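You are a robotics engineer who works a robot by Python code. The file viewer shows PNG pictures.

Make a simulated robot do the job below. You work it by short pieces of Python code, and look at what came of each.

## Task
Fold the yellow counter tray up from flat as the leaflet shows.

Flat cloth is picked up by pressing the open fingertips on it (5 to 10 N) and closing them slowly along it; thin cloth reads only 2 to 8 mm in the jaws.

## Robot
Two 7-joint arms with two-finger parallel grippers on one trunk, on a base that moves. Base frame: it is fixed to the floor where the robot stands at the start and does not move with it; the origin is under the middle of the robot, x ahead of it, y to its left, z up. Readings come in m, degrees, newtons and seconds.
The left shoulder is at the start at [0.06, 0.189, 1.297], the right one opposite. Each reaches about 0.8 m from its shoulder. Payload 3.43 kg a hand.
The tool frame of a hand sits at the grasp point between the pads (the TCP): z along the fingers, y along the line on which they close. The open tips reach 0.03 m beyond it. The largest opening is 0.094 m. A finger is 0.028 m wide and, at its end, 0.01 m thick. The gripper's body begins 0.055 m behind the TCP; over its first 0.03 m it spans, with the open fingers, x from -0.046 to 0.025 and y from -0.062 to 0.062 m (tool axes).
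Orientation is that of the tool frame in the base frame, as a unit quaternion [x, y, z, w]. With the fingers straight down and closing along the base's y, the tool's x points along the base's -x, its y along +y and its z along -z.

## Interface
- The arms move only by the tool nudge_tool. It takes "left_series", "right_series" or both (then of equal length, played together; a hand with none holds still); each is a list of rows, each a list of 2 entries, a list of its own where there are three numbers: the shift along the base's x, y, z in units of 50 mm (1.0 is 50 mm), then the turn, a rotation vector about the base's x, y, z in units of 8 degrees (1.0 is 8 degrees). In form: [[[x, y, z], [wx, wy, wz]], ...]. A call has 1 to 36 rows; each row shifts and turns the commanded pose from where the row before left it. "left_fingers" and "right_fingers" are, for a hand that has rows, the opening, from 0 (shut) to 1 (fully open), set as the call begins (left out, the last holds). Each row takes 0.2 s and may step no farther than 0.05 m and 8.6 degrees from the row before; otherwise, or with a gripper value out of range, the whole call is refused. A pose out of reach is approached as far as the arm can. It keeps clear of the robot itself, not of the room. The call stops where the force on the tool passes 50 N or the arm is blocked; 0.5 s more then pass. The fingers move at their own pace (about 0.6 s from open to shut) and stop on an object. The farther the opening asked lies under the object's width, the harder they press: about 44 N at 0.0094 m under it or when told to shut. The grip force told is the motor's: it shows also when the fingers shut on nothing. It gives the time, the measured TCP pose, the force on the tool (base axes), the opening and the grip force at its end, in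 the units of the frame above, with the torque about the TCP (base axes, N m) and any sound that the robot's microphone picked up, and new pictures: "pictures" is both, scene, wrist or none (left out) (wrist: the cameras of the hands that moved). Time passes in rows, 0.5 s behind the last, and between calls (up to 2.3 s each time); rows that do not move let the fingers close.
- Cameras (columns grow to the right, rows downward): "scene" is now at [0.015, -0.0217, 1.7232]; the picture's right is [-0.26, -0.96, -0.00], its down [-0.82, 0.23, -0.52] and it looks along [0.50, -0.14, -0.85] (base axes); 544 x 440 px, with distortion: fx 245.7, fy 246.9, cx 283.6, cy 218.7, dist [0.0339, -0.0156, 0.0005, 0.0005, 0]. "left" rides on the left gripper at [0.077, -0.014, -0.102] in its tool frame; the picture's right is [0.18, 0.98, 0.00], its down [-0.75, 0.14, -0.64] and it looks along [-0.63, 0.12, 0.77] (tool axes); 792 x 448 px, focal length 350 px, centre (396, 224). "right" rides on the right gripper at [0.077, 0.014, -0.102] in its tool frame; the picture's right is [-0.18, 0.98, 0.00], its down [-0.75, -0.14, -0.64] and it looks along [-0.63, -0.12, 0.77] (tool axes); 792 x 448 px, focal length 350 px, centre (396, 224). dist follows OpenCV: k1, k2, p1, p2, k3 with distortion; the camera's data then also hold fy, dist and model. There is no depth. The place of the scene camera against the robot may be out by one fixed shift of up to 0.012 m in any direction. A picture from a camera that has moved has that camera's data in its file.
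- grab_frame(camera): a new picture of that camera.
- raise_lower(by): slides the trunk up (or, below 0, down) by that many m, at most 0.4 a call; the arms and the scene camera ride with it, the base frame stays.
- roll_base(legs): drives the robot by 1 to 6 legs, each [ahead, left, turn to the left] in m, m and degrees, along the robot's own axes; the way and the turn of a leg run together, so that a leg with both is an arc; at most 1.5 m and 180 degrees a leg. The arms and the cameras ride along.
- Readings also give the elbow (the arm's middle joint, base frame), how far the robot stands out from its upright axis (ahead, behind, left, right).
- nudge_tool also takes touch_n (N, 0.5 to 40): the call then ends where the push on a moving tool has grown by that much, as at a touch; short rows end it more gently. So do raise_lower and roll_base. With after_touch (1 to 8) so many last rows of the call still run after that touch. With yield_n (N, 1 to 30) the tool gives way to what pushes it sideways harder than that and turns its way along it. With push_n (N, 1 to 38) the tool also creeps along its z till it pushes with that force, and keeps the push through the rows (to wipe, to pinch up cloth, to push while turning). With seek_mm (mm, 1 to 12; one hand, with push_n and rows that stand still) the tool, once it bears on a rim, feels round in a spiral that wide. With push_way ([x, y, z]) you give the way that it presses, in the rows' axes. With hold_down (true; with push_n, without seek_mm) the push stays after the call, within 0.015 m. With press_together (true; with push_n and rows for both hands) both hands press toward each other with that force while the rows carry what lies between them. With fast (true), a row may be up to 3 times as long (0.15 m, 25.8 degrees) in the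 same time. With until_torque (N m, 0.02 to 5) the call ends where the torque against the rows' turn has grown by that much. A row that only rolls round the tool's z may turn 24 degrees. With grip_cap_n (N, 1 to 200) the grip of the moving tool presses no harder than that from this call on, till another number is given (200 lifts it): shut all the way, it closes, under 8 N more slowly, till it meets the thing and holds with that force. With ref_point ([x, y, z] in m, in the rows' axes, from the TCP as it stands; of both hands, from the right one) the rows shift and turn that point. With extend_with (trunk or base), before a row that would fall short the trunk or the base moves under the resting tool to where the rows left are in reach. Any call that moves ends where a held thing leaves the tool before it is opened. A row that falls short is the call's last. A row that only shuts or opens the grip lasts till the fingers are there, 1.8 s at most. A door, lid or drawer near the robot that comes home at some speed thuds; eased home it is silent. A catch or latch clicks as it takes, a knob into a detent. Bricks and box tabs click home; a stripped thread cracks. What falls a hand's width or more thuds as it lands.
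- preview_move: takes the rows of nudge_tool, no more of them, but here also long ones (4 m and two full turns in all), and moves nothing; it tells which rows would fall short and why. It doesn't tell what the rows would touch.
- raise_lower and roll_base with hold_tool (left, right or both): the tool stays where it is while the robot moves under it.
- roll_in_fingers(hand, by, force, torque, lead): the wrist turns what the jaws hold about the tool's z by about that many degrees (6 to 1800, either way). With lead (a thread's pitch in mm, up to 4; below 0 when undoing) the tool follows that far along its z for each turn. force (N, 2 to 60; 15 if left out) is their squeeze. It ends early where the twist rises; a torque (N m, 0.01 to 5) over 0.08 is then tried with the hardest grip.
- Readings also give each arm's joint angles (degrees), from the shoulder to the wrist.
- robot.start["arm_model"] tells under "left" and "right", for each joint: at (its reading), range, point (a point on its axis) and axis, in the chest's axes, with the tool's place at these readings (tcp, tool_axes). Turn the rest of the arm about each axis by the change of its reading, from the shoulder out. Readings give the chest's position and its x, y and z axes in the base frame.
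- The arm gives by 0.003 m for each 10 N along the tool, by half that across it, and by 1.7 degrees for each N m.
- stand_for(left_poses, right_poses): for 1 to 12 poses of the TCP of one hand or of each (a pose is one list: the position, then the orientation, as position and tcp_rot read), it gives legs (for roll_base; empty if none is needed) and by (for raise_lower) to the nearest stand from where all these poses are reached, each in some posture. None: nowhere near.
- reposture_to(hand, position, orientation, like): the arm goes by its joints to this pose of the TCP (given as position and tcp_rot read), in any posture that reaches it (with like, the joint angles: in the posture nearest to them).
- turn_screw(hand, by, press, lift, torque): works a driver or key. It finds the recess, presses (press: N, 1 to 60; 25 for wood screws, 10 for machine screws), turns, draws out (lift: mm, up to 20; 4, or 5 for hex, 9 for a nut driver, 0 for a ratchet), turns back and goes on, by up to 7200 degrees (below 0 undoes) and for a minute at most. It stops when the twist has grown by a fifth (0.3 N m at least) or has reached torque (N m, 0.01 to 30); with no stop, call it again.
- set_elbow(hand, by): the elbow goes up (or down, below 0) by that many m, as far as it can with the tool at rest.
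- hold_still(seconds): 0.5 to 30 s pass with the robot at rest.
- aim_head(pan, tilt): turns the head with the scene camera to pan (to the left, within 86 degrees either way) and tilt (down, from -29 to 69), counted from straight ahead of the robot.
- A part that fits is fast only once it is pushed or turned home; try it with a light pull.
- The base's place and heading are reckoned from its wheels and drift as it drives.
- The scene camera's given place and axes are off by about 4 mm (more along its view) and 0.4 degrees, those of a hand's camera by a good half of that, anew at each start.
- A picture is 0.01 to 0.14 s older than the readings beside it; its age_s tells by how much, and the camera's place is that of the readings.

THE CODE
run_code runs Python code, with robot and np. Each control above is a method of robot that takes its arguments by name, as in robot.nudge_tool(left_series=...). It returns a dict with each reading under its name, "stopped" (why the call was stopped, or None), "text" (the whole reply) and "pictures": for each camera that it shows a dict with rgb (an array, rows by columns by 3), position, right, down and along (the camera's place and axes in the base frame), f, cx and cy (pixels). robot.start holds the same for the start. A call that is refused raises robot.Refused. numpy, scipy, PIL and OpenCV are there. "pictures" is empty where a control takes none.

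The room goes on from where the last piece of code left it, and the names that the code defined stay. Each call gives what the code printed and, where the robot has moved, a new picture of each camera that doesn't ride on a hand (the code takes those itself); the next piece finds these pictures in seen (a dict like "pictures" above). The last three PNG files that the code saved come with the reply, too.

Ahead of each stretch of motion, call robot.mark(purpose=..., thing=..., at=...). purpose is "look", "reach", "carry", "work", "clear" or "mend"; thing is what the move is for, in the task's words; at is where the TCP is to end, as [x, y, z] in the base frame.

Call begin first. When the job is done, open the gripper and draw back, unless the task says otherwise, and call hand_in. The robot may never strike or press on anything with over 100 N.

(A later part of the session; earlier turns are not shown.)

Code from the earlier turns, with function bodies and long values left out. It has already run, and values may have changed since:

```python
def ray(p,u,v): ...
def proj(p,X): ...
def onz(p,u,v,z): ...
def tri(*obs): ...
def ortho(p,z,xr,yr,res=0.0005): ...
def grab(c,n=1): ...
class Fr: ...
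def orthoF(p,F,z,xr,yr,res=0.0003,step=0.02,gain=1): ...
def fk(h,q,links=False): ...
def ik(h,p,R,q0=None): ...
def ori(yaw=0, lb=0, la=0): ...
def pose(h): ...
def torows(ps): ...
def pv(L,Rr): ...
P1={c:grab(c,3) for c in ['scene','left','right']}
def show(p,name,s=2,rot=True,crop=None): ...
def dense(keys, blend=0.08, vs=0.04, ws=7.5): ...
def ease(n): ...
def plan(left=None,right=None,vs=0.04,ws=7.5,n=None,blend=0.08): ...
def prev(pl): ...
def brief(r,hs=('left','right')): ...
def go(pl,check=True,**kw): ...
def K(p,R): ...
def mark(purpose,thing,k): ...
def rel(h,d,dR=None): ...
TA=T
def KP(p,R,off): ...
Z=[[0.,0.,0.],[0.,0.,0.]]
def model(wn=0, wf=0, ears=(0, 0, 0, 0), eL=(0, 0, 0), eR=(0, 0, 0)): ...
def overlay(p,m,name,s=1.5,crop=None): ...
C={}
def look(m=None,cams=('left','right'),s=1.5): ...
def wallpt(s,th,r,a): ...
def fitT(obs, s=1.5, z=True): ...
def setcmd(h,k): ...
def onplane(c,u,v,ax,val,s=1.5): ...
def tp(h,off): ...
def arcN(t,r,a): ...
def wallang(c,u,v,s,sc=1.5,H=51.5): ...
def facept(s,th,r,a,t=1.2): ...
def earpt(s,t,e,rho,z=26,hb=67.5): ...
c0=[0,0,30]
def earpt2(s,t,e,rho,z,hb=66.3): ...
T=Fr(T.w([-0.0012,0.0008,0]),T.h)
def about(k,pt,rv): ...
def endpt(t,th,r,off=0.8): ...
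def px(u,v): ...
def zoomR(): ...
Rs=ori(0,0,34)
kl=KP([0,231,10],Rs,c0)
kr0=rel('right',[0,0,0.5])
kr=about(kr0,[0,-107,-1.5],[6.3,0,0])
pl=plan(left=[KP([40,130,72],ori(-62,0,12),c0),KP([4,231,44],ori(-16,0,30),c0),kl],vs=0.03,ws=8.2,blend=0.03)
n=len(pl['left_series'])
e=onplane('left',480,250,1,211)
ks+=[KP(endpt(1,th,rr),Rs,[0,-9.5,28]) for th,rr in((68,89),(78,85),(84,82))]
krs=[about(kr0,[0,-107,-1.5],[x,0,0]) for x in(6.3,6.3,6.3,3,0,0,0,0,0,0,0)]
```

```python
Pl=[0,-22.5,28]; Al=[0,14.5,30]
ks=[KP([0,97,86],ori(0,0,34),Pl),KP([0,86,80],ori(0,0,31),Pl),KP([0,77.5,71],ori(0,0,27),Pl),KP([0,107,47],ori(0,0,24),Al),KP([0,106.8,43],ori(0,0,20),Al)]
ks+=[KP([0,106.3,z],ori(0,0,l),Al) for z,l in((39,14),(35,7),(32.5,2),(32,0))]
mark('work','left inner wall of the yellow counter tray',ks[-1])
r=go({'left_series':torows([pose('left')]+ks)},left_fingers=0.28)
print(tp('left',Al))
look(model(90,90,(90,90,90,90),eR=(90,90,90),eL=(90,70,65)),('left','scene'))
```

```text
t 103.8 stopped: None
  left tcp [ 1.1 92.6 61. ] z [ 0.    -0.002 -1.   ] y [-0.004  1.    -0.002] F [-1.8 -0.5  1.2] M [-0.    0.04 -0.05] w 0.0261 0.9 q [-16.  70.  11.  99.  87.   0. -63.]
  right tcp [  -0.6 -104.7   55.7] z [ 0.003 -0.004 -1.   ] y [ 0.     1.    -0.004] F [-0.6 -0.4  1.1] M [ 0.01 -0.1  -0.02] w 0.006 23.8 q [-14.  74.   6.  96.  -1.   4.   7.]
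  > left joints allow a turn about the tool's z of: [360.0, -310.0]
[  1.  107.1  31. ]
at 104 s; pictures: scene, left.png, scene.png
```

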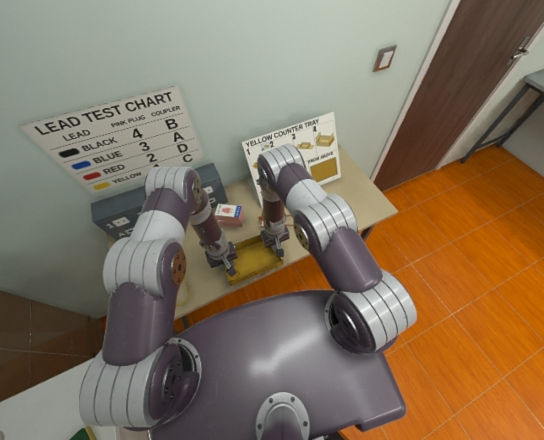

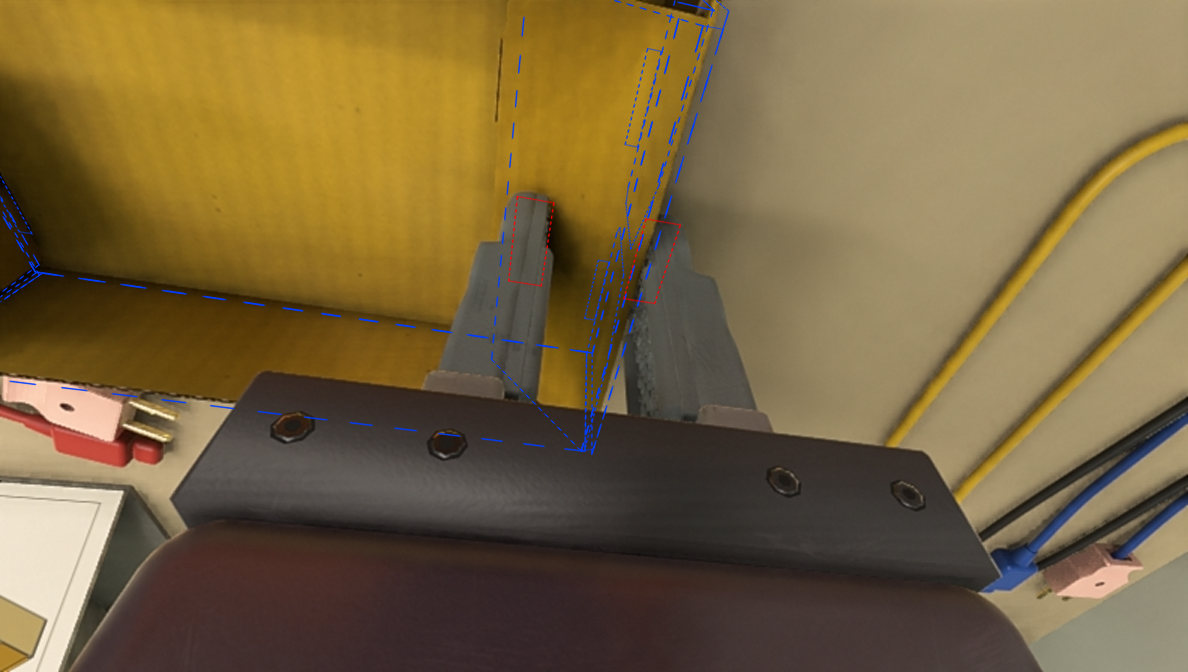

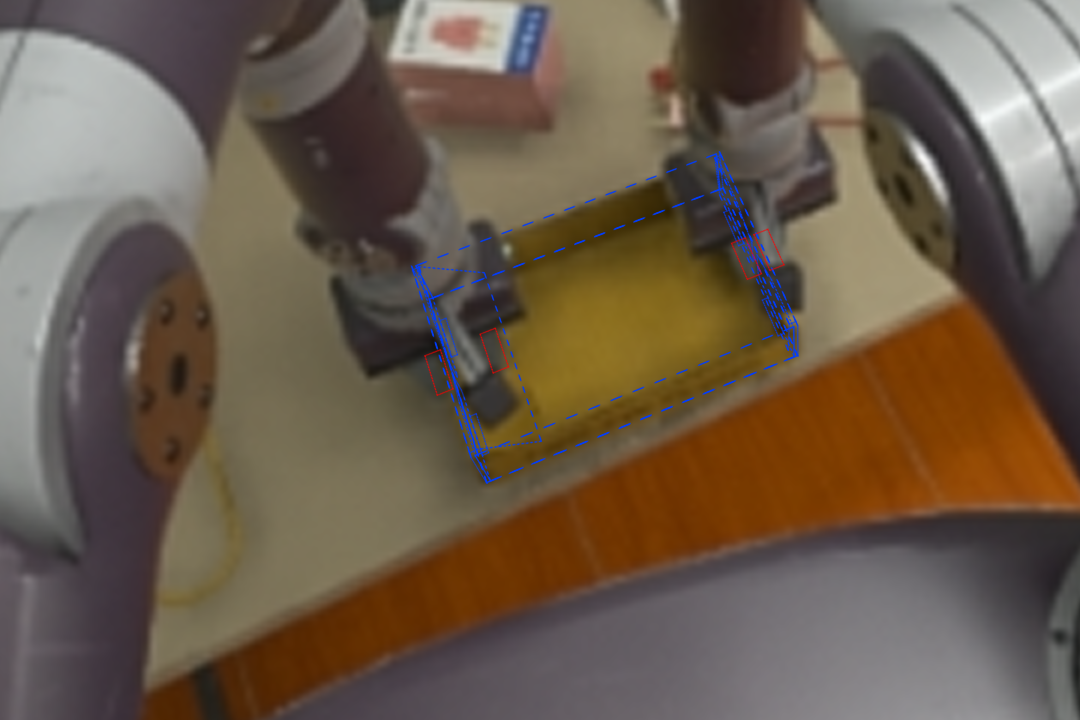

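```python
k=rel('left',[-0.5,9,1.5]); mark('work','left inner wall of the yellow counter tray',rel('left',[-0.5,9,-5]))
pl={'left_series':torows([pose('left'),rel('left',[0,4.5,1]),k])+[Z]}
r=go(pl,left_fingers=0.0,grip_cap_n=10)
def zoomL():
    C['left']=grab('left',4); a=np.clip(C['left']['rgb'].astype(float)*1.3,0,255).astype(np.uint8)
    show({'rgb':a},'b',5,crop=(290,0,510,190))
if r['left_gripper_width']<0.0068:
    r=go({'left_series':[Z]*9},check=False,left_fingers=0.0,grip_cap_n=9,push_n=33)
zoomL()
```

```text
t 105.2 stopped: None
  left tcp [ -0.6 101.   63.9] z [ 0.  0. -1.] y [-0.004  1.     0.   ] F [ 0.6 -2.1  0.6] M [-0.07  0.05  0.01] w 0.0117 8.4 q [-15.  65.  19.  96.  86.   0. -63.]
  right tcp [  -0.9 -104.    55.6] z [ 0.  0. -1.] y [-0.006  1.     0.   ] F [-0.4  2.5  1.3] M [ 0.05 -0.06  0.08] w 0.006 23.7 q [-14.  74.   6.  96.  -1.   4.   6.]
  > left joints allow a turn about the tool's z of: [350.0, -310.0]
at 105 s; pictures: scene, b.png
```

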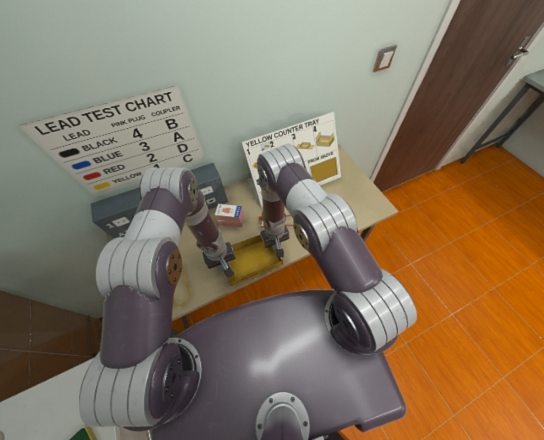

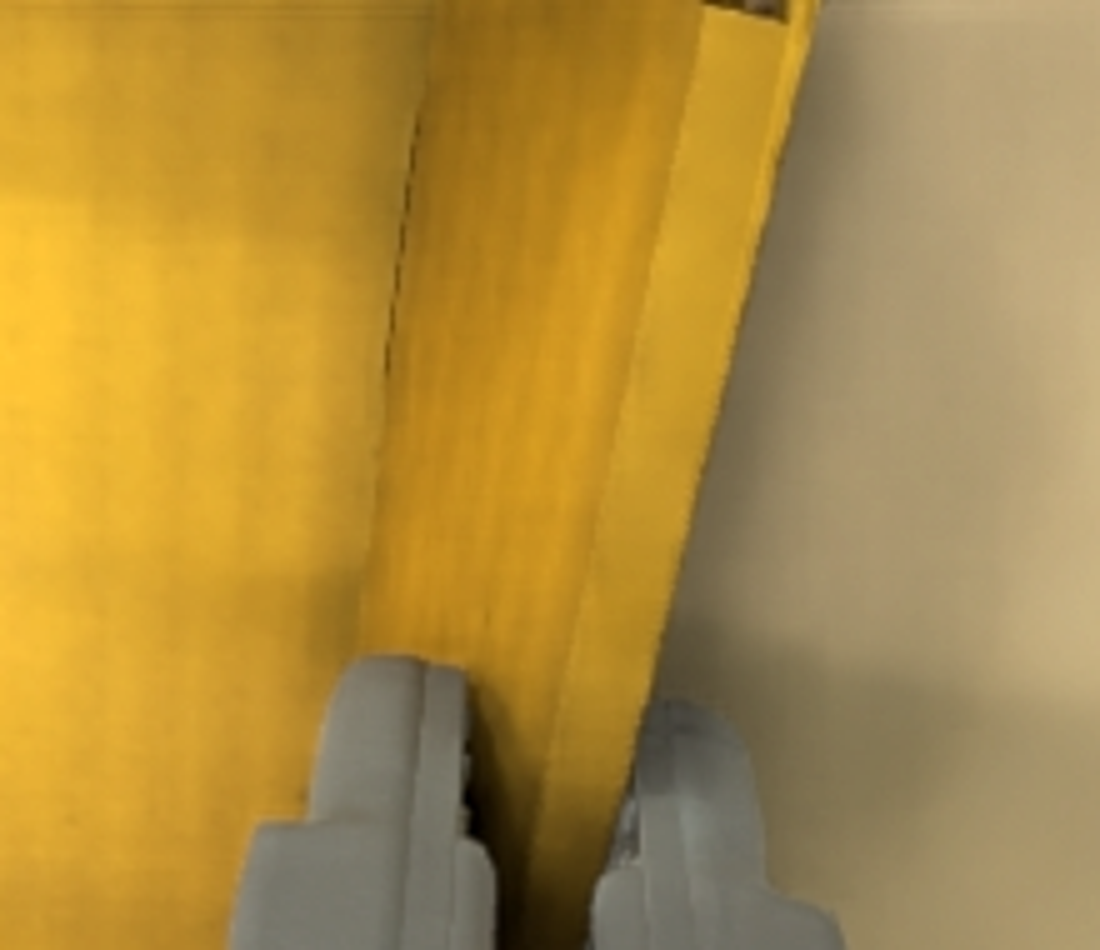

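```python
r=go({'left_series':[Z]*3},check=False,left_fingers=0.0,grip_cap_n=25)
if r['left_gripper_width']<0.0068:
    r=go({'left_series':[Z]*9},check=False,left_fingers=0.0,grip_cap_n=9,push_n=33)
zoomL()
```

```text
t 106.2 stopped: None
  left tcp [  0.4 100.9  63.9] z [-0.001 -0.008 -1.   ] y [-0.002  1.    -0.008] F [-0.5  0.   0.7] M [-0.32 -0.13  0.01] w 0.0106 21.9 q [-14.  66.  17.  96.  86.   0. -64.]
  right tcp [  -0.5 -104.5   55.6] z [ 0.    -0.002 -1.   ] y [ 0.     1.    -0.002] F [0.8 0.2 1.2] M [ 0.03 -0.08 -0.05] w 0.006 23.6 q [-14.  74.   6.  96.  -1.   4.   7.]
  > left joints allow a turn about the tool's z of: [350.0, -310.0]
at 106 s; pictures: scene, b.png
```

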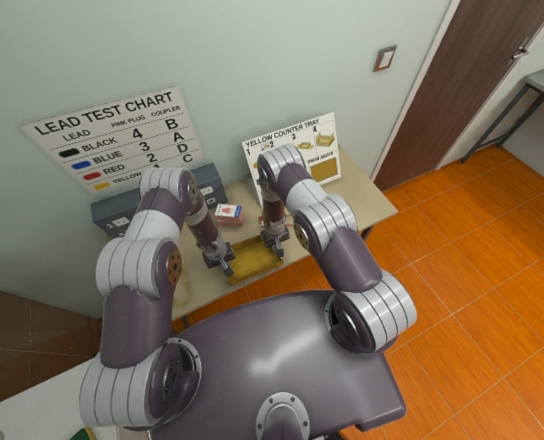

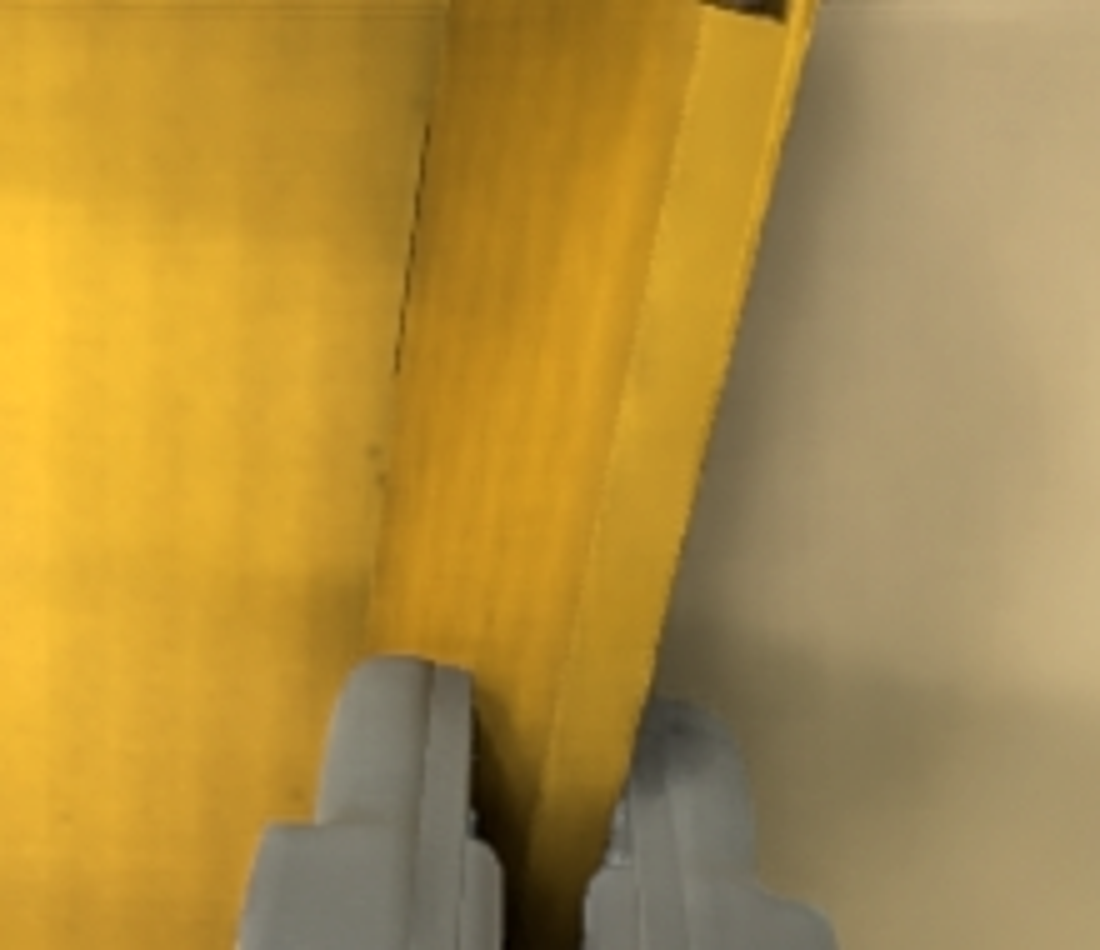

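```python
k=KP([0,101.8,14],ori(0),c0); mark('work','left inner wall of the yellow counter tray',k)
pl=plan(left=[k],n=2); pl['left_series']=[Z]+pl['left_series']
r=go(pl,left_fingers=0.26)
r=go({'left_series':[Z]*3},check=False,left_fingers=0.0,grip_cap_n=25)
zoomL()
```

```text
t 107.4 stopped: None
  left tcp [  0.  101.6  45. ] z [-0.005  0.005 -1.   ] y [0.    1.    0.005] F [ 1.2 -3.6  3.6] M [-0.12  0.02 -0.01] w 0.0252 1.1 q [-15.  70.  16.  94.  86.  -0. -63.]
  right tcp [  -0.8 -104.4   55.7] z [-0.002 -0.    -1.   ] y [-0.002  1.    -0.   ] F [0.4 2.1 0.7] M [ 0.07  0.04 -0.06] w 0.006 24.0 q [-14.  74.   6.  96.  -1.   4.   7.]
  > left joints allow a turn about the tool's z of: [200.0, -310.0]
t 109.3 stopped: None
  left tcp [  0.6 103.   44. ] z [-0.004  0.01  -1.   ] y [0.002 1.    0.01 ] F [0.9 0.7 1.8] M [-0.01  0.06  0.11] w 0.0102 21.9 q [-15.  70.  17.  94.  85.  -0. -63.]
  right tcp [  -1.  -104.6   55.8] z [-0.002 -0.002 -1.   ] y [-0.002  1.    -0.002] F [-1.3 -0.9  1.5] M [-0.   -0.09  0.1 ] w 0.006 23.5 q [-14.  74.   6.  96.  -1.   4.   7.]
  > left joints allow a turn about the tool's z of: [200.0, -310.0]
at 109 s; pictures: scene, b.png
```

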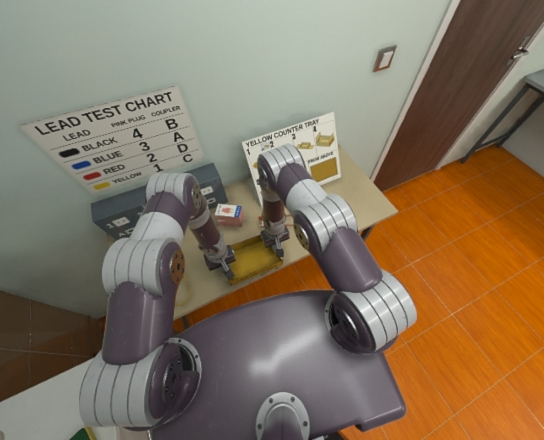

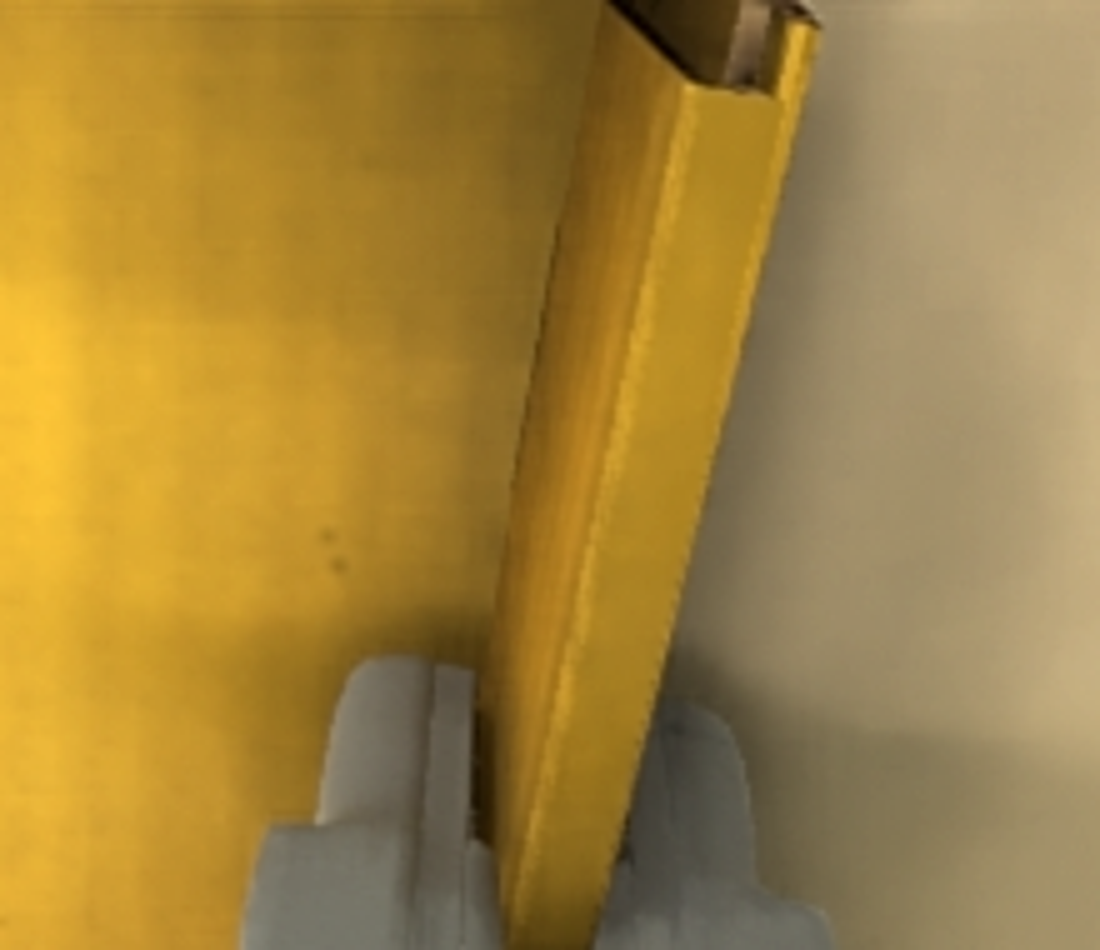

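```python
k=KP([0,102.5,31],ori(0),c0); mark('work','left inner wall of the yellow counter tray',KP([0,102.5,25.5],ori(0),c0))
pl=plan(left=[k],n=2); pl['left_series']=[Z]+pl['left_series']
r=go(pl,left_fingers=0.17)
r=go({'left_series':[Z]*2},check=False,left_fingers=0.0,grip_cap_n=20)
if r['left_gripper_width']<0.0068:
    r=go({'left_series':[Z]*9},check=False,left_fingers=0.0,grip_cap_n=9,push_n=33)
zoomL()
```

```text
t 110.9 stopped: None
  left tcp [ -1.4 101.8  60. ] z [ 0.003 -0.004 -1.   ] y [-0.002  1.    -0.004] F [ 0.3 -1.5  0.5] M [-0.06 -0.02  0.05] w 0.0163 0.7 q [-14.  64.  23.  93.  85.   0. -62.]
  right tcp [  -0.7 -104.4   55.8] z [-0.002 -0.    -1.   ] y [-0.002  1.    -0.   ] F [0.5 0.7 1.4] M [ 0.07 -0.02  0.03] w 0.006 23.4 q [-14.  74.   6.  96.  -1.   4.   6.]
  > left joints allow a turn about the tool's z of: [350.0, -310.0]
t 112.1 stopped: None
  left tcp [ -1.7 101.9  60.1] z [ 0.003 -0.006 -1.   ] y [-0.002  1.    -0.006] F [ 0.7 -0.5 -0.1] M [ 0.02 -0.03  0.08] w 0.0053 33.0 q [-14.  64.  24.  93.  85.   0. -62.]
  right tcp [  -0.7 -104.5   55.8] z [-0.004 -0.001 -1.   ] y [-0.002  1.    -0.001] F [-0.  -0.6  1.7] M [ 0.04 -0.05  0.1 ] w 0.006 23.9 q [-14.  74.   6.  96.  -1.   4.   7.]
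  > left joints allow a turn about the tool's z of: [350.0, -310.0]
t 114.1 stopped: None
  left tcp [ -1.2 102.   55.1] z [ 0.005 -0.003 -1.   ] y [-0.002  1.    -0.003] F [-0.3  0.1 32.5] M [ 0.01  0.1  -0.04] w 0.0062 8.3 q [-14.  65.  23.  92.  84.   0. -62.]
  right tcp [  -1.7 -104.4   55.2] z [-0.002 -0.    -1.   ] y [-0.002  1.    -0.   ] F [2.1 0.7 1.5] M [ 0.07 -0.02  0.  ] w 0.006 23.6 q [-14.  74.   6.  96.  -0.   5.   6.]
  > left joints allow a turn about the tool's z of: [350.0, -310.0]
  > heard: click, click
at 114 s; pictures: scene, b.png
```

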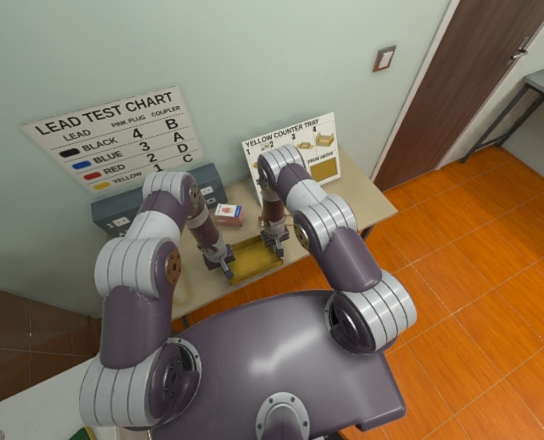

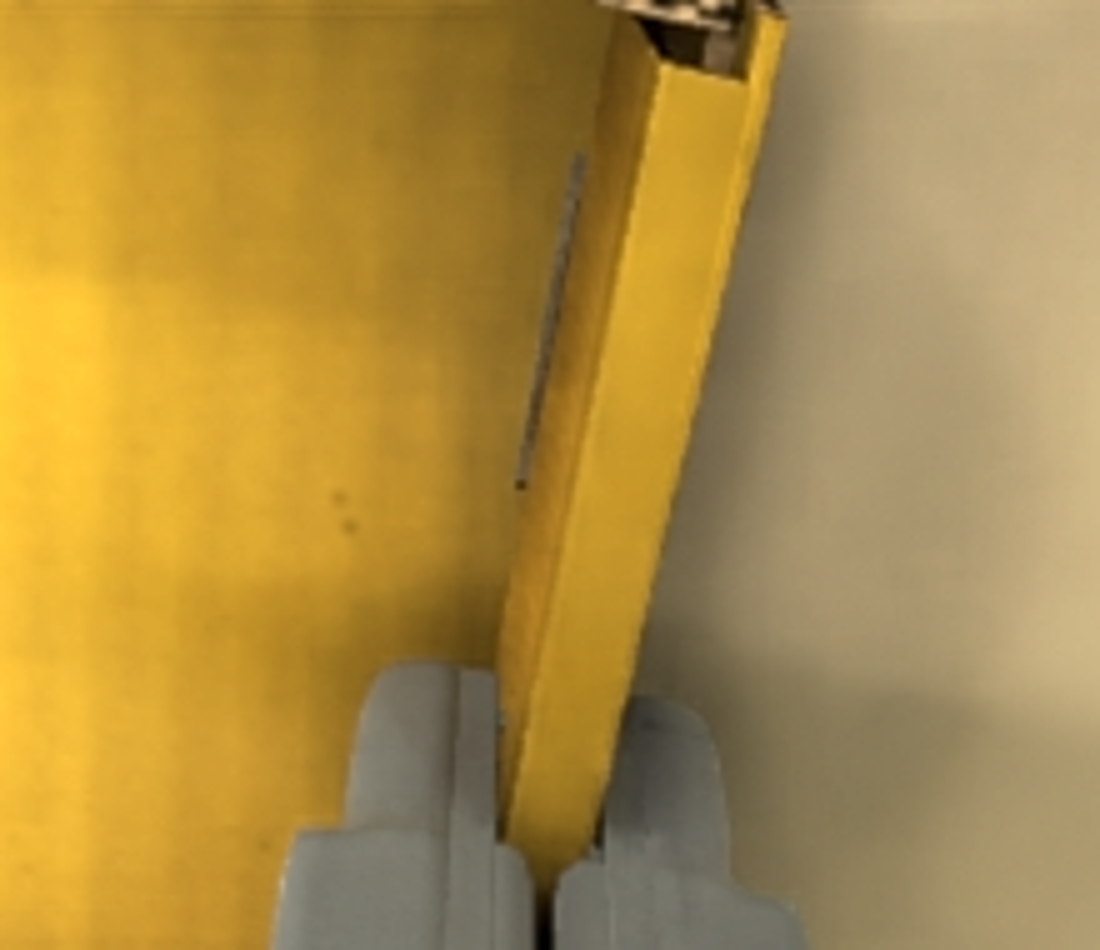

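```python
kl=rel('left',[0,0,12]); mark('clear','yellow counter tray',rel('left',[0,0,1]))
pl={'left_series':plan(left=[kl],n=1)['left_series']+[Z]*2,'right_series':[Z]*3}
r=go(pl,left_fingers=0.45,right_fingers=0.45,grip_cap_n=200)
zoomL(); zoomR(); look(None,('scene',))
```

```text
t 115.5 stopped: None
  left tcp [ -2.9 102.4  56.7] z [ 0.005 -0.003 -1.   ] y [-0.002  1.    -0.003] F [ 0.2 -0.   0.5] M [ 0.   -0.01 -0.05] w 0.0423 0.0 q [-14.  63.  26.  91.  84.   0. -62.]
  right tcp [   1.1 -103.6   55.8] z [-0.004 -0.001 -1.   ] y [-0.002  1.    -0.001] F [-0.5  0.9  0.2] M [ 0.   -0.01 -0.02] w 0.0428 0.2 q [-14.  74.   6.  96.  -0.   4.   6.]
  > left joints allow a turn about the tool's z of: [350.0, -310.0]
  > right joints allow a turn about the tool's z of: [170.0, -180.0]
at 116 s; pictures: scene, b.png, a.png, scene.png
```

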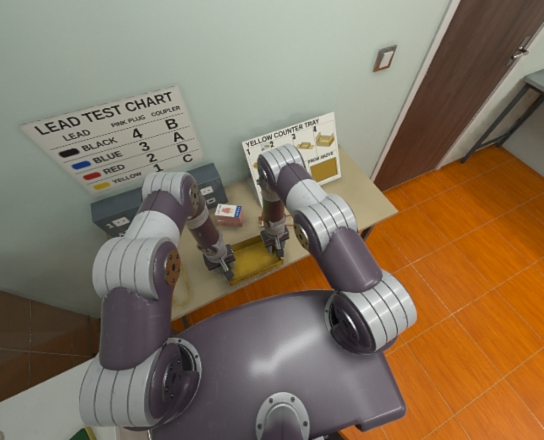

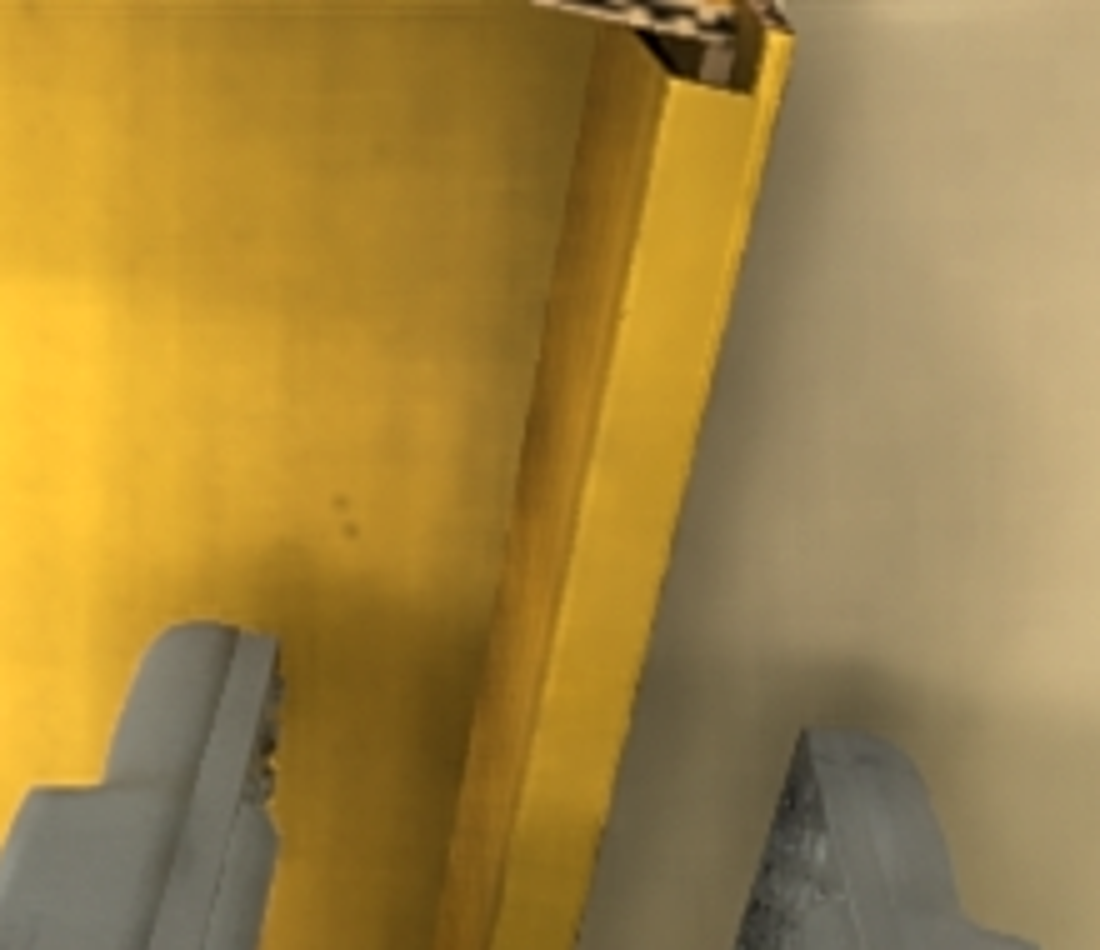

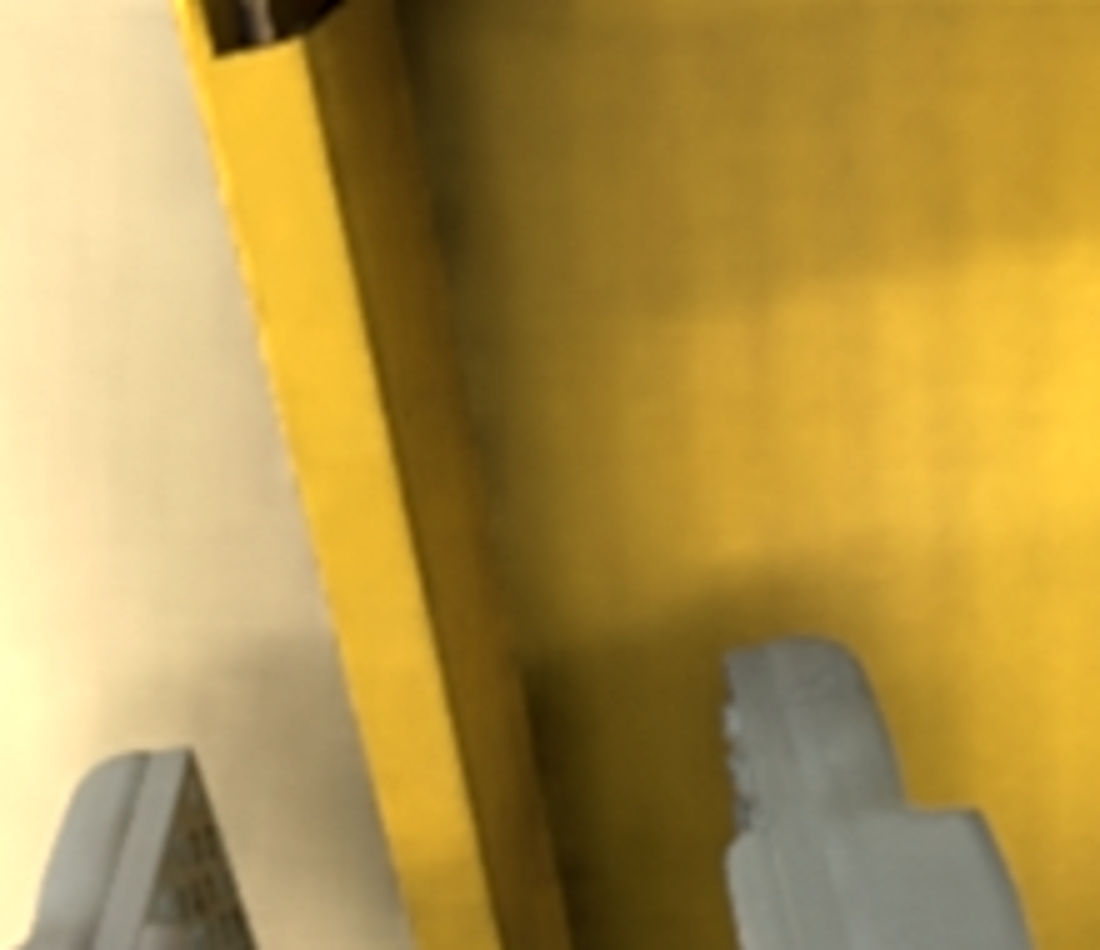

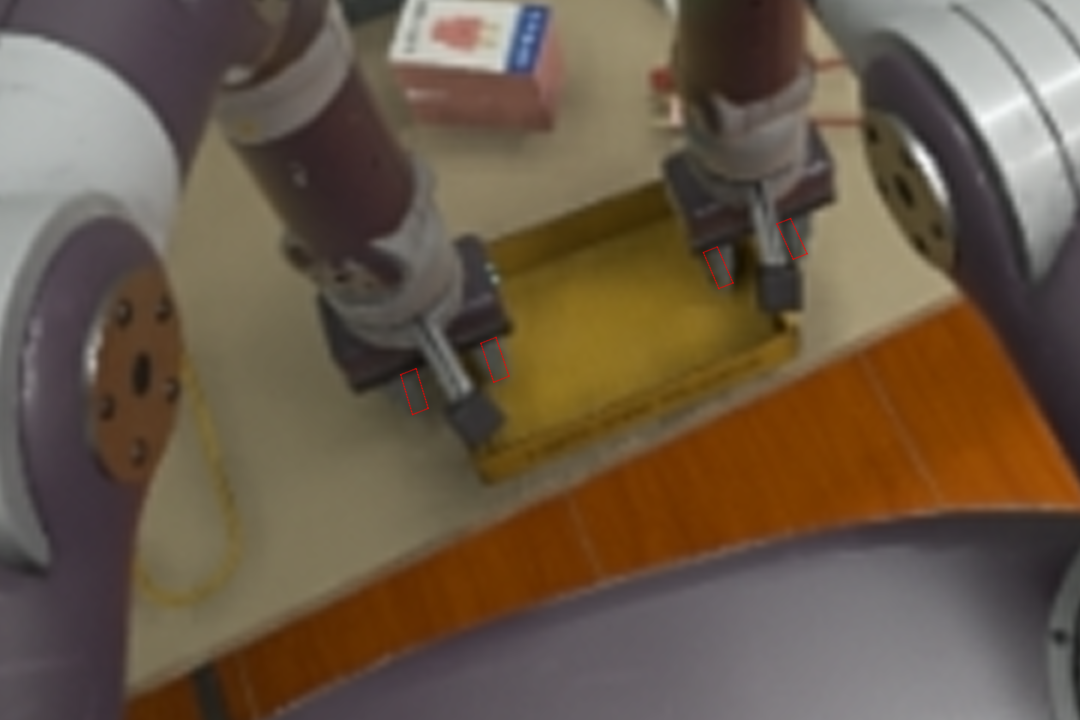

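```python
kl=K([-35,150,215],ori(0)); kr=K([-35,-150,215],ori(0))
pl=plan(left=[rel('left',[0,0,60]),kl],right=[rel('right',[0,0,60]),kr],vs=0.03)
mark('clear','yellow counter tray',kr)
r=go(pl,left_fingers=1.0,right_fingers=1.0)
for c in('left','right'):
    C[c]=grab(c,2); show(C[c],c,2)
C['scene']=grab('scene',6); show(C['scene'],'scene',6,crop=(100,170,370,345))
```

```text
t 118.5 stopped: None
  left tcp [-34.2 150.5 215.5] z [-0.002 -0.002 -1.   ] y [-0.004  1.    -0.002] F [-0.6  0.  -0.1] M [-0.03 -0.02 -0.01] w 0.0942 0.0 q [ -8.  49.  -3. 134.  77.   0. -61.]
  right tcp [ -35.4 -149.9  216. ] z [-0.002  0.002 -1.   ] y [-0.002  1.     0.002] F [0.1 0.4 0.4] M [0. 0. 0.] w 0.0936 0.1 q [ -7.  42.  12. 117.   0.   9.  -2.]
  > left joints allow a turn about the tool's z of: [350.0, -320.0]
  > right joints allow a turn about the tool's z of: [170.0, -170.0]
at 118 s; pictures: scene, left.png, right.png, scene.png
```

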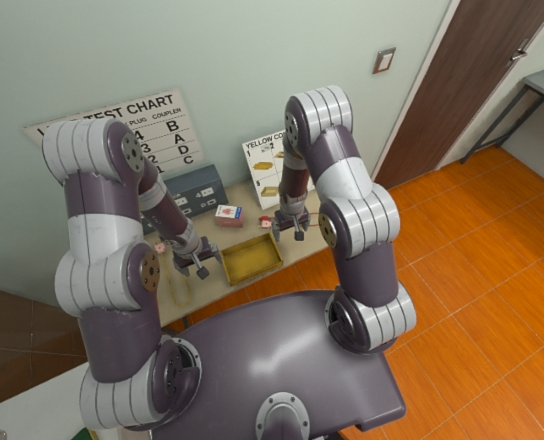

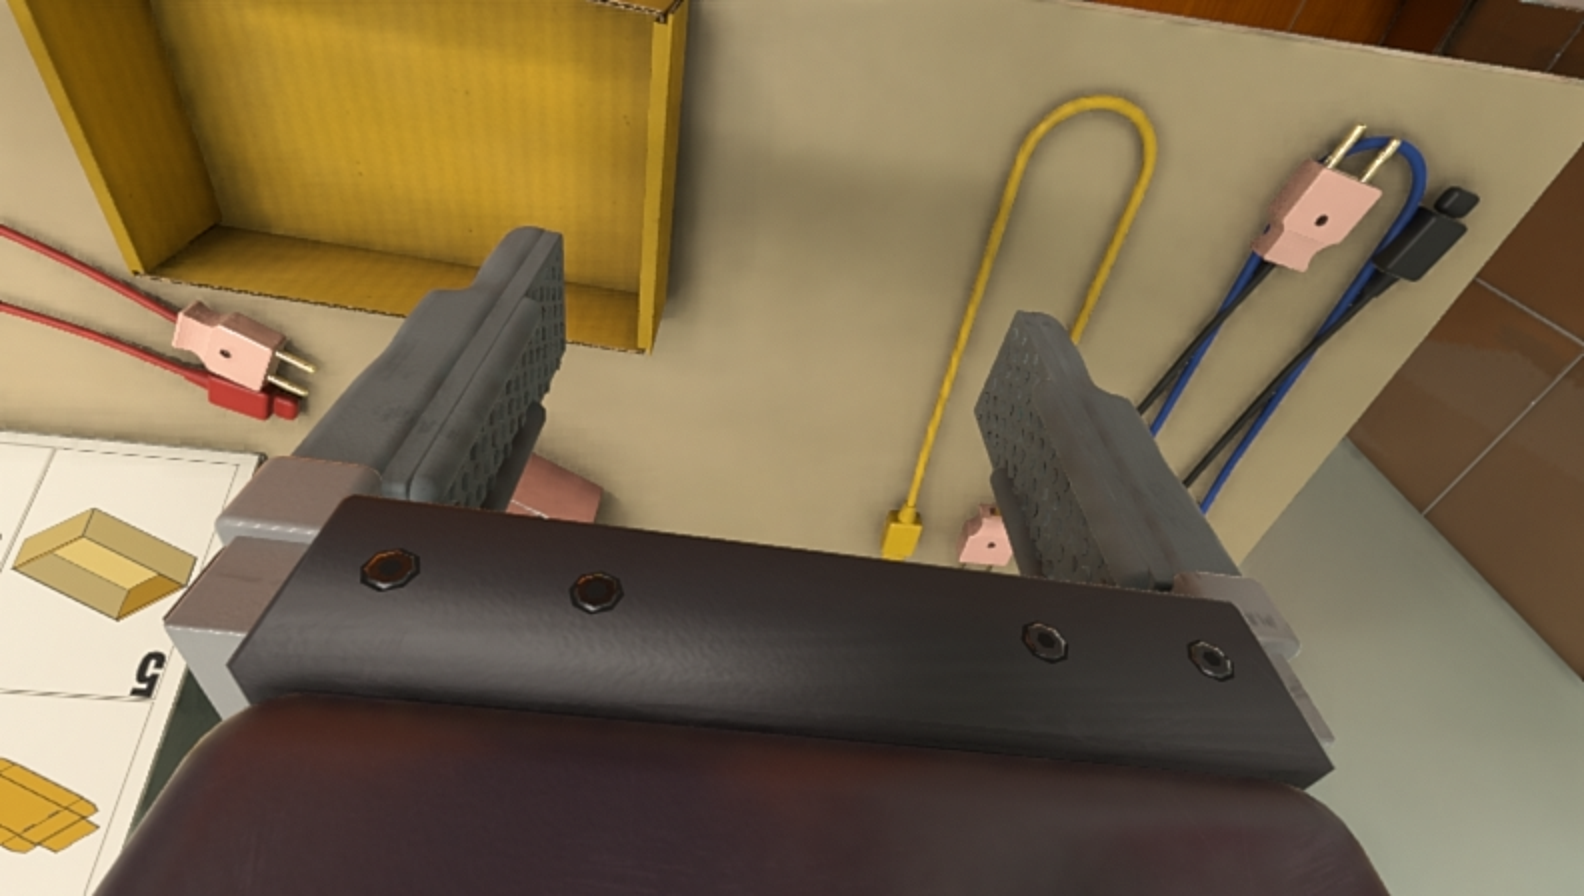

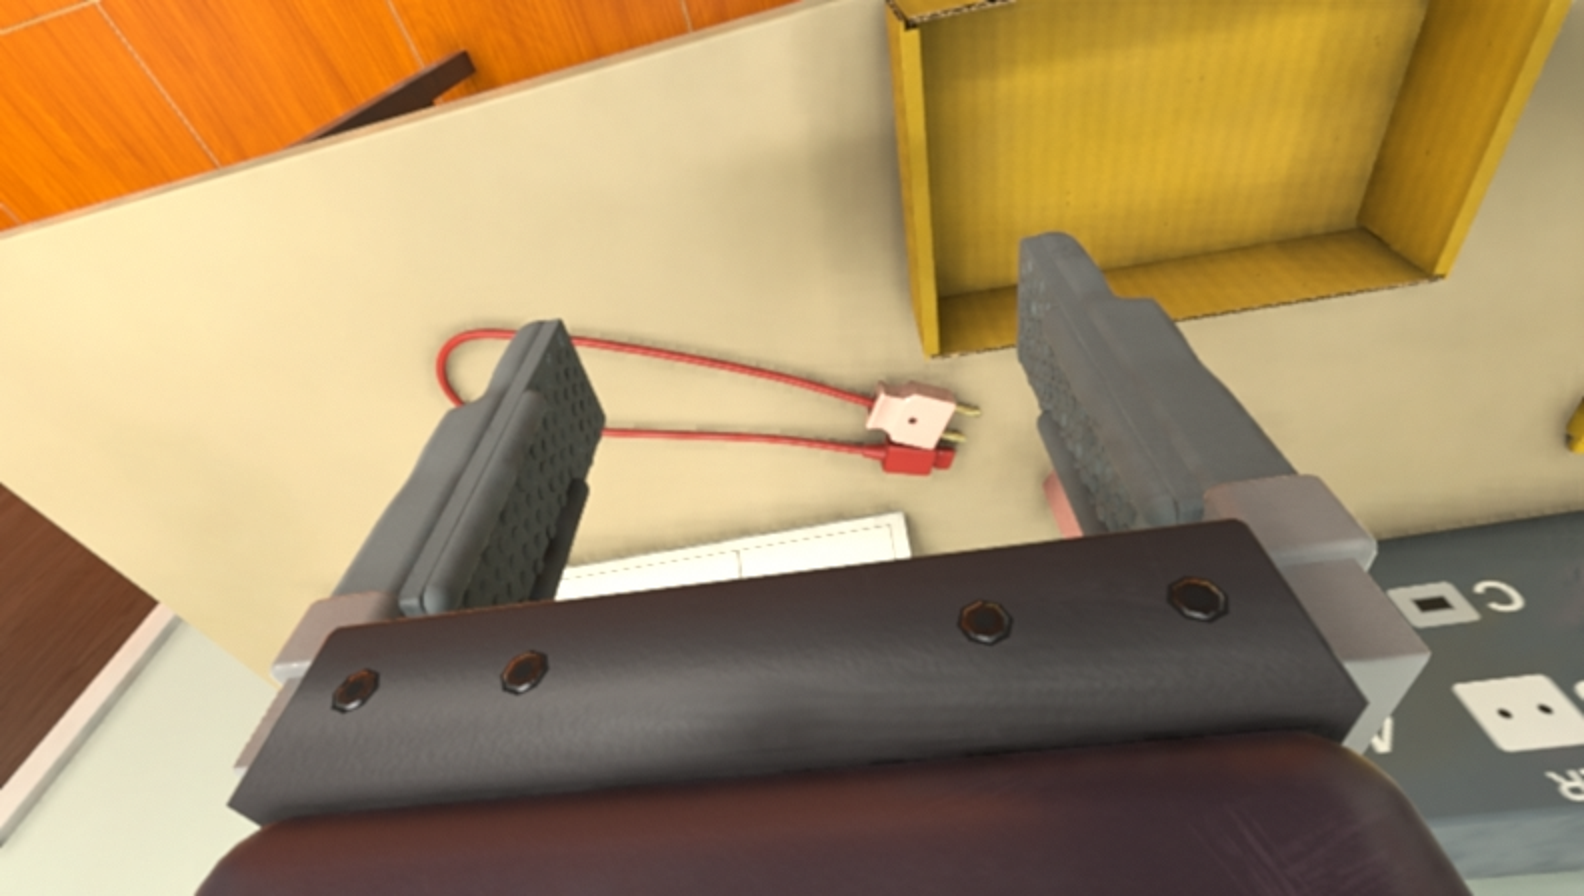

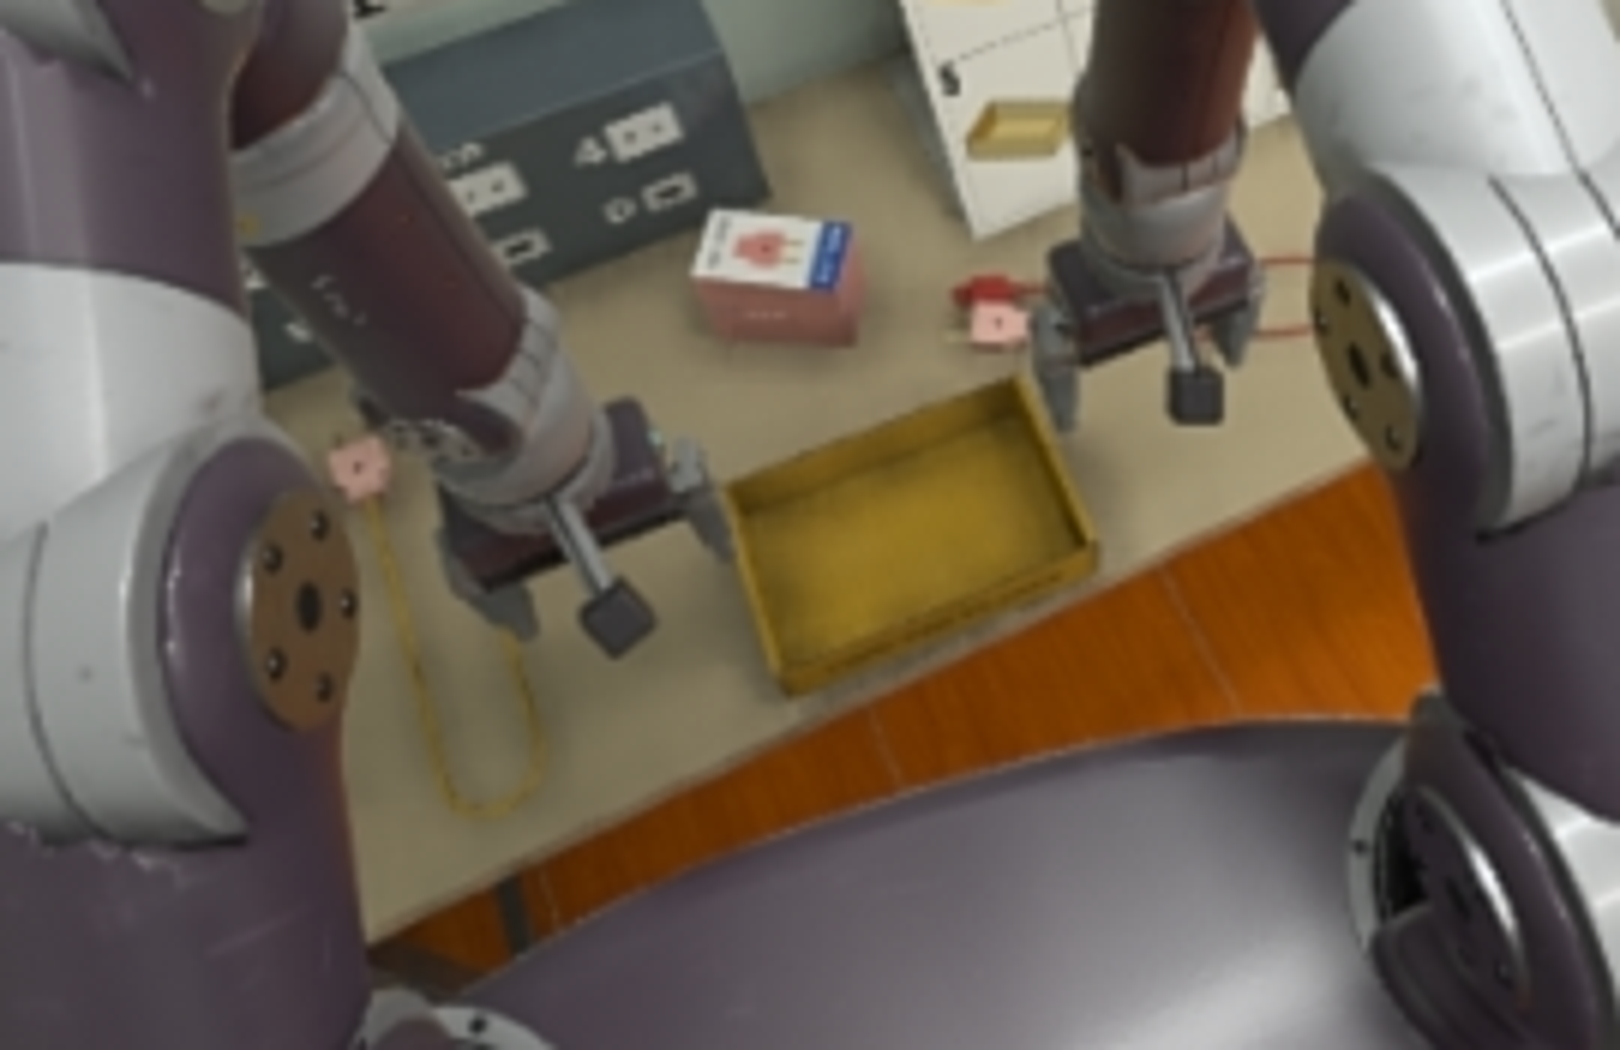

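```python
now=[TA.l(onz(C['right'],u/2,v/2,z)) for u,v,z in((912,421,.817),(957,400,.817),(932,449,.817),(908,461,.811))]
was=[TA.l(onz(P1['left'],u/2,v/2,z)) for u,v,z in((599,304,.817),(643,285,.817),(631,339,.817),(595,389,.811))]
ang=lambda p:np.degrees(np.arctan2(*(p[2]-p[1])[[1,0]]))
print('plug moved mm',1000*np.linalg.norm(now[0]-was[0]),'turned',ang(now)-ang(was),'coupler mm',1000*np.linalg.norm(now[3]-was[3]))
print('rim corners',onplane('left',651,351,2,51.5,2),onplane('left',670,14,2,51.5,2),onplane('right',926,357,2,51.5,2),onplane('right',903,22,2,51.5,2))
```

```text
plug moved mm 28.135116036360966 turned -9.219981081772994 coupler mm 4.779253500227477
rim corners [ 62.8 105.4  51.5] [-67.4 103.7  51.5] [  64.6 -107.3   51.5] [ -66.4 -106.8   51.5]
at 118 s; pictures: none, as the robot has not moved
```

Request:
hand_in()

```text
Handed in.
```

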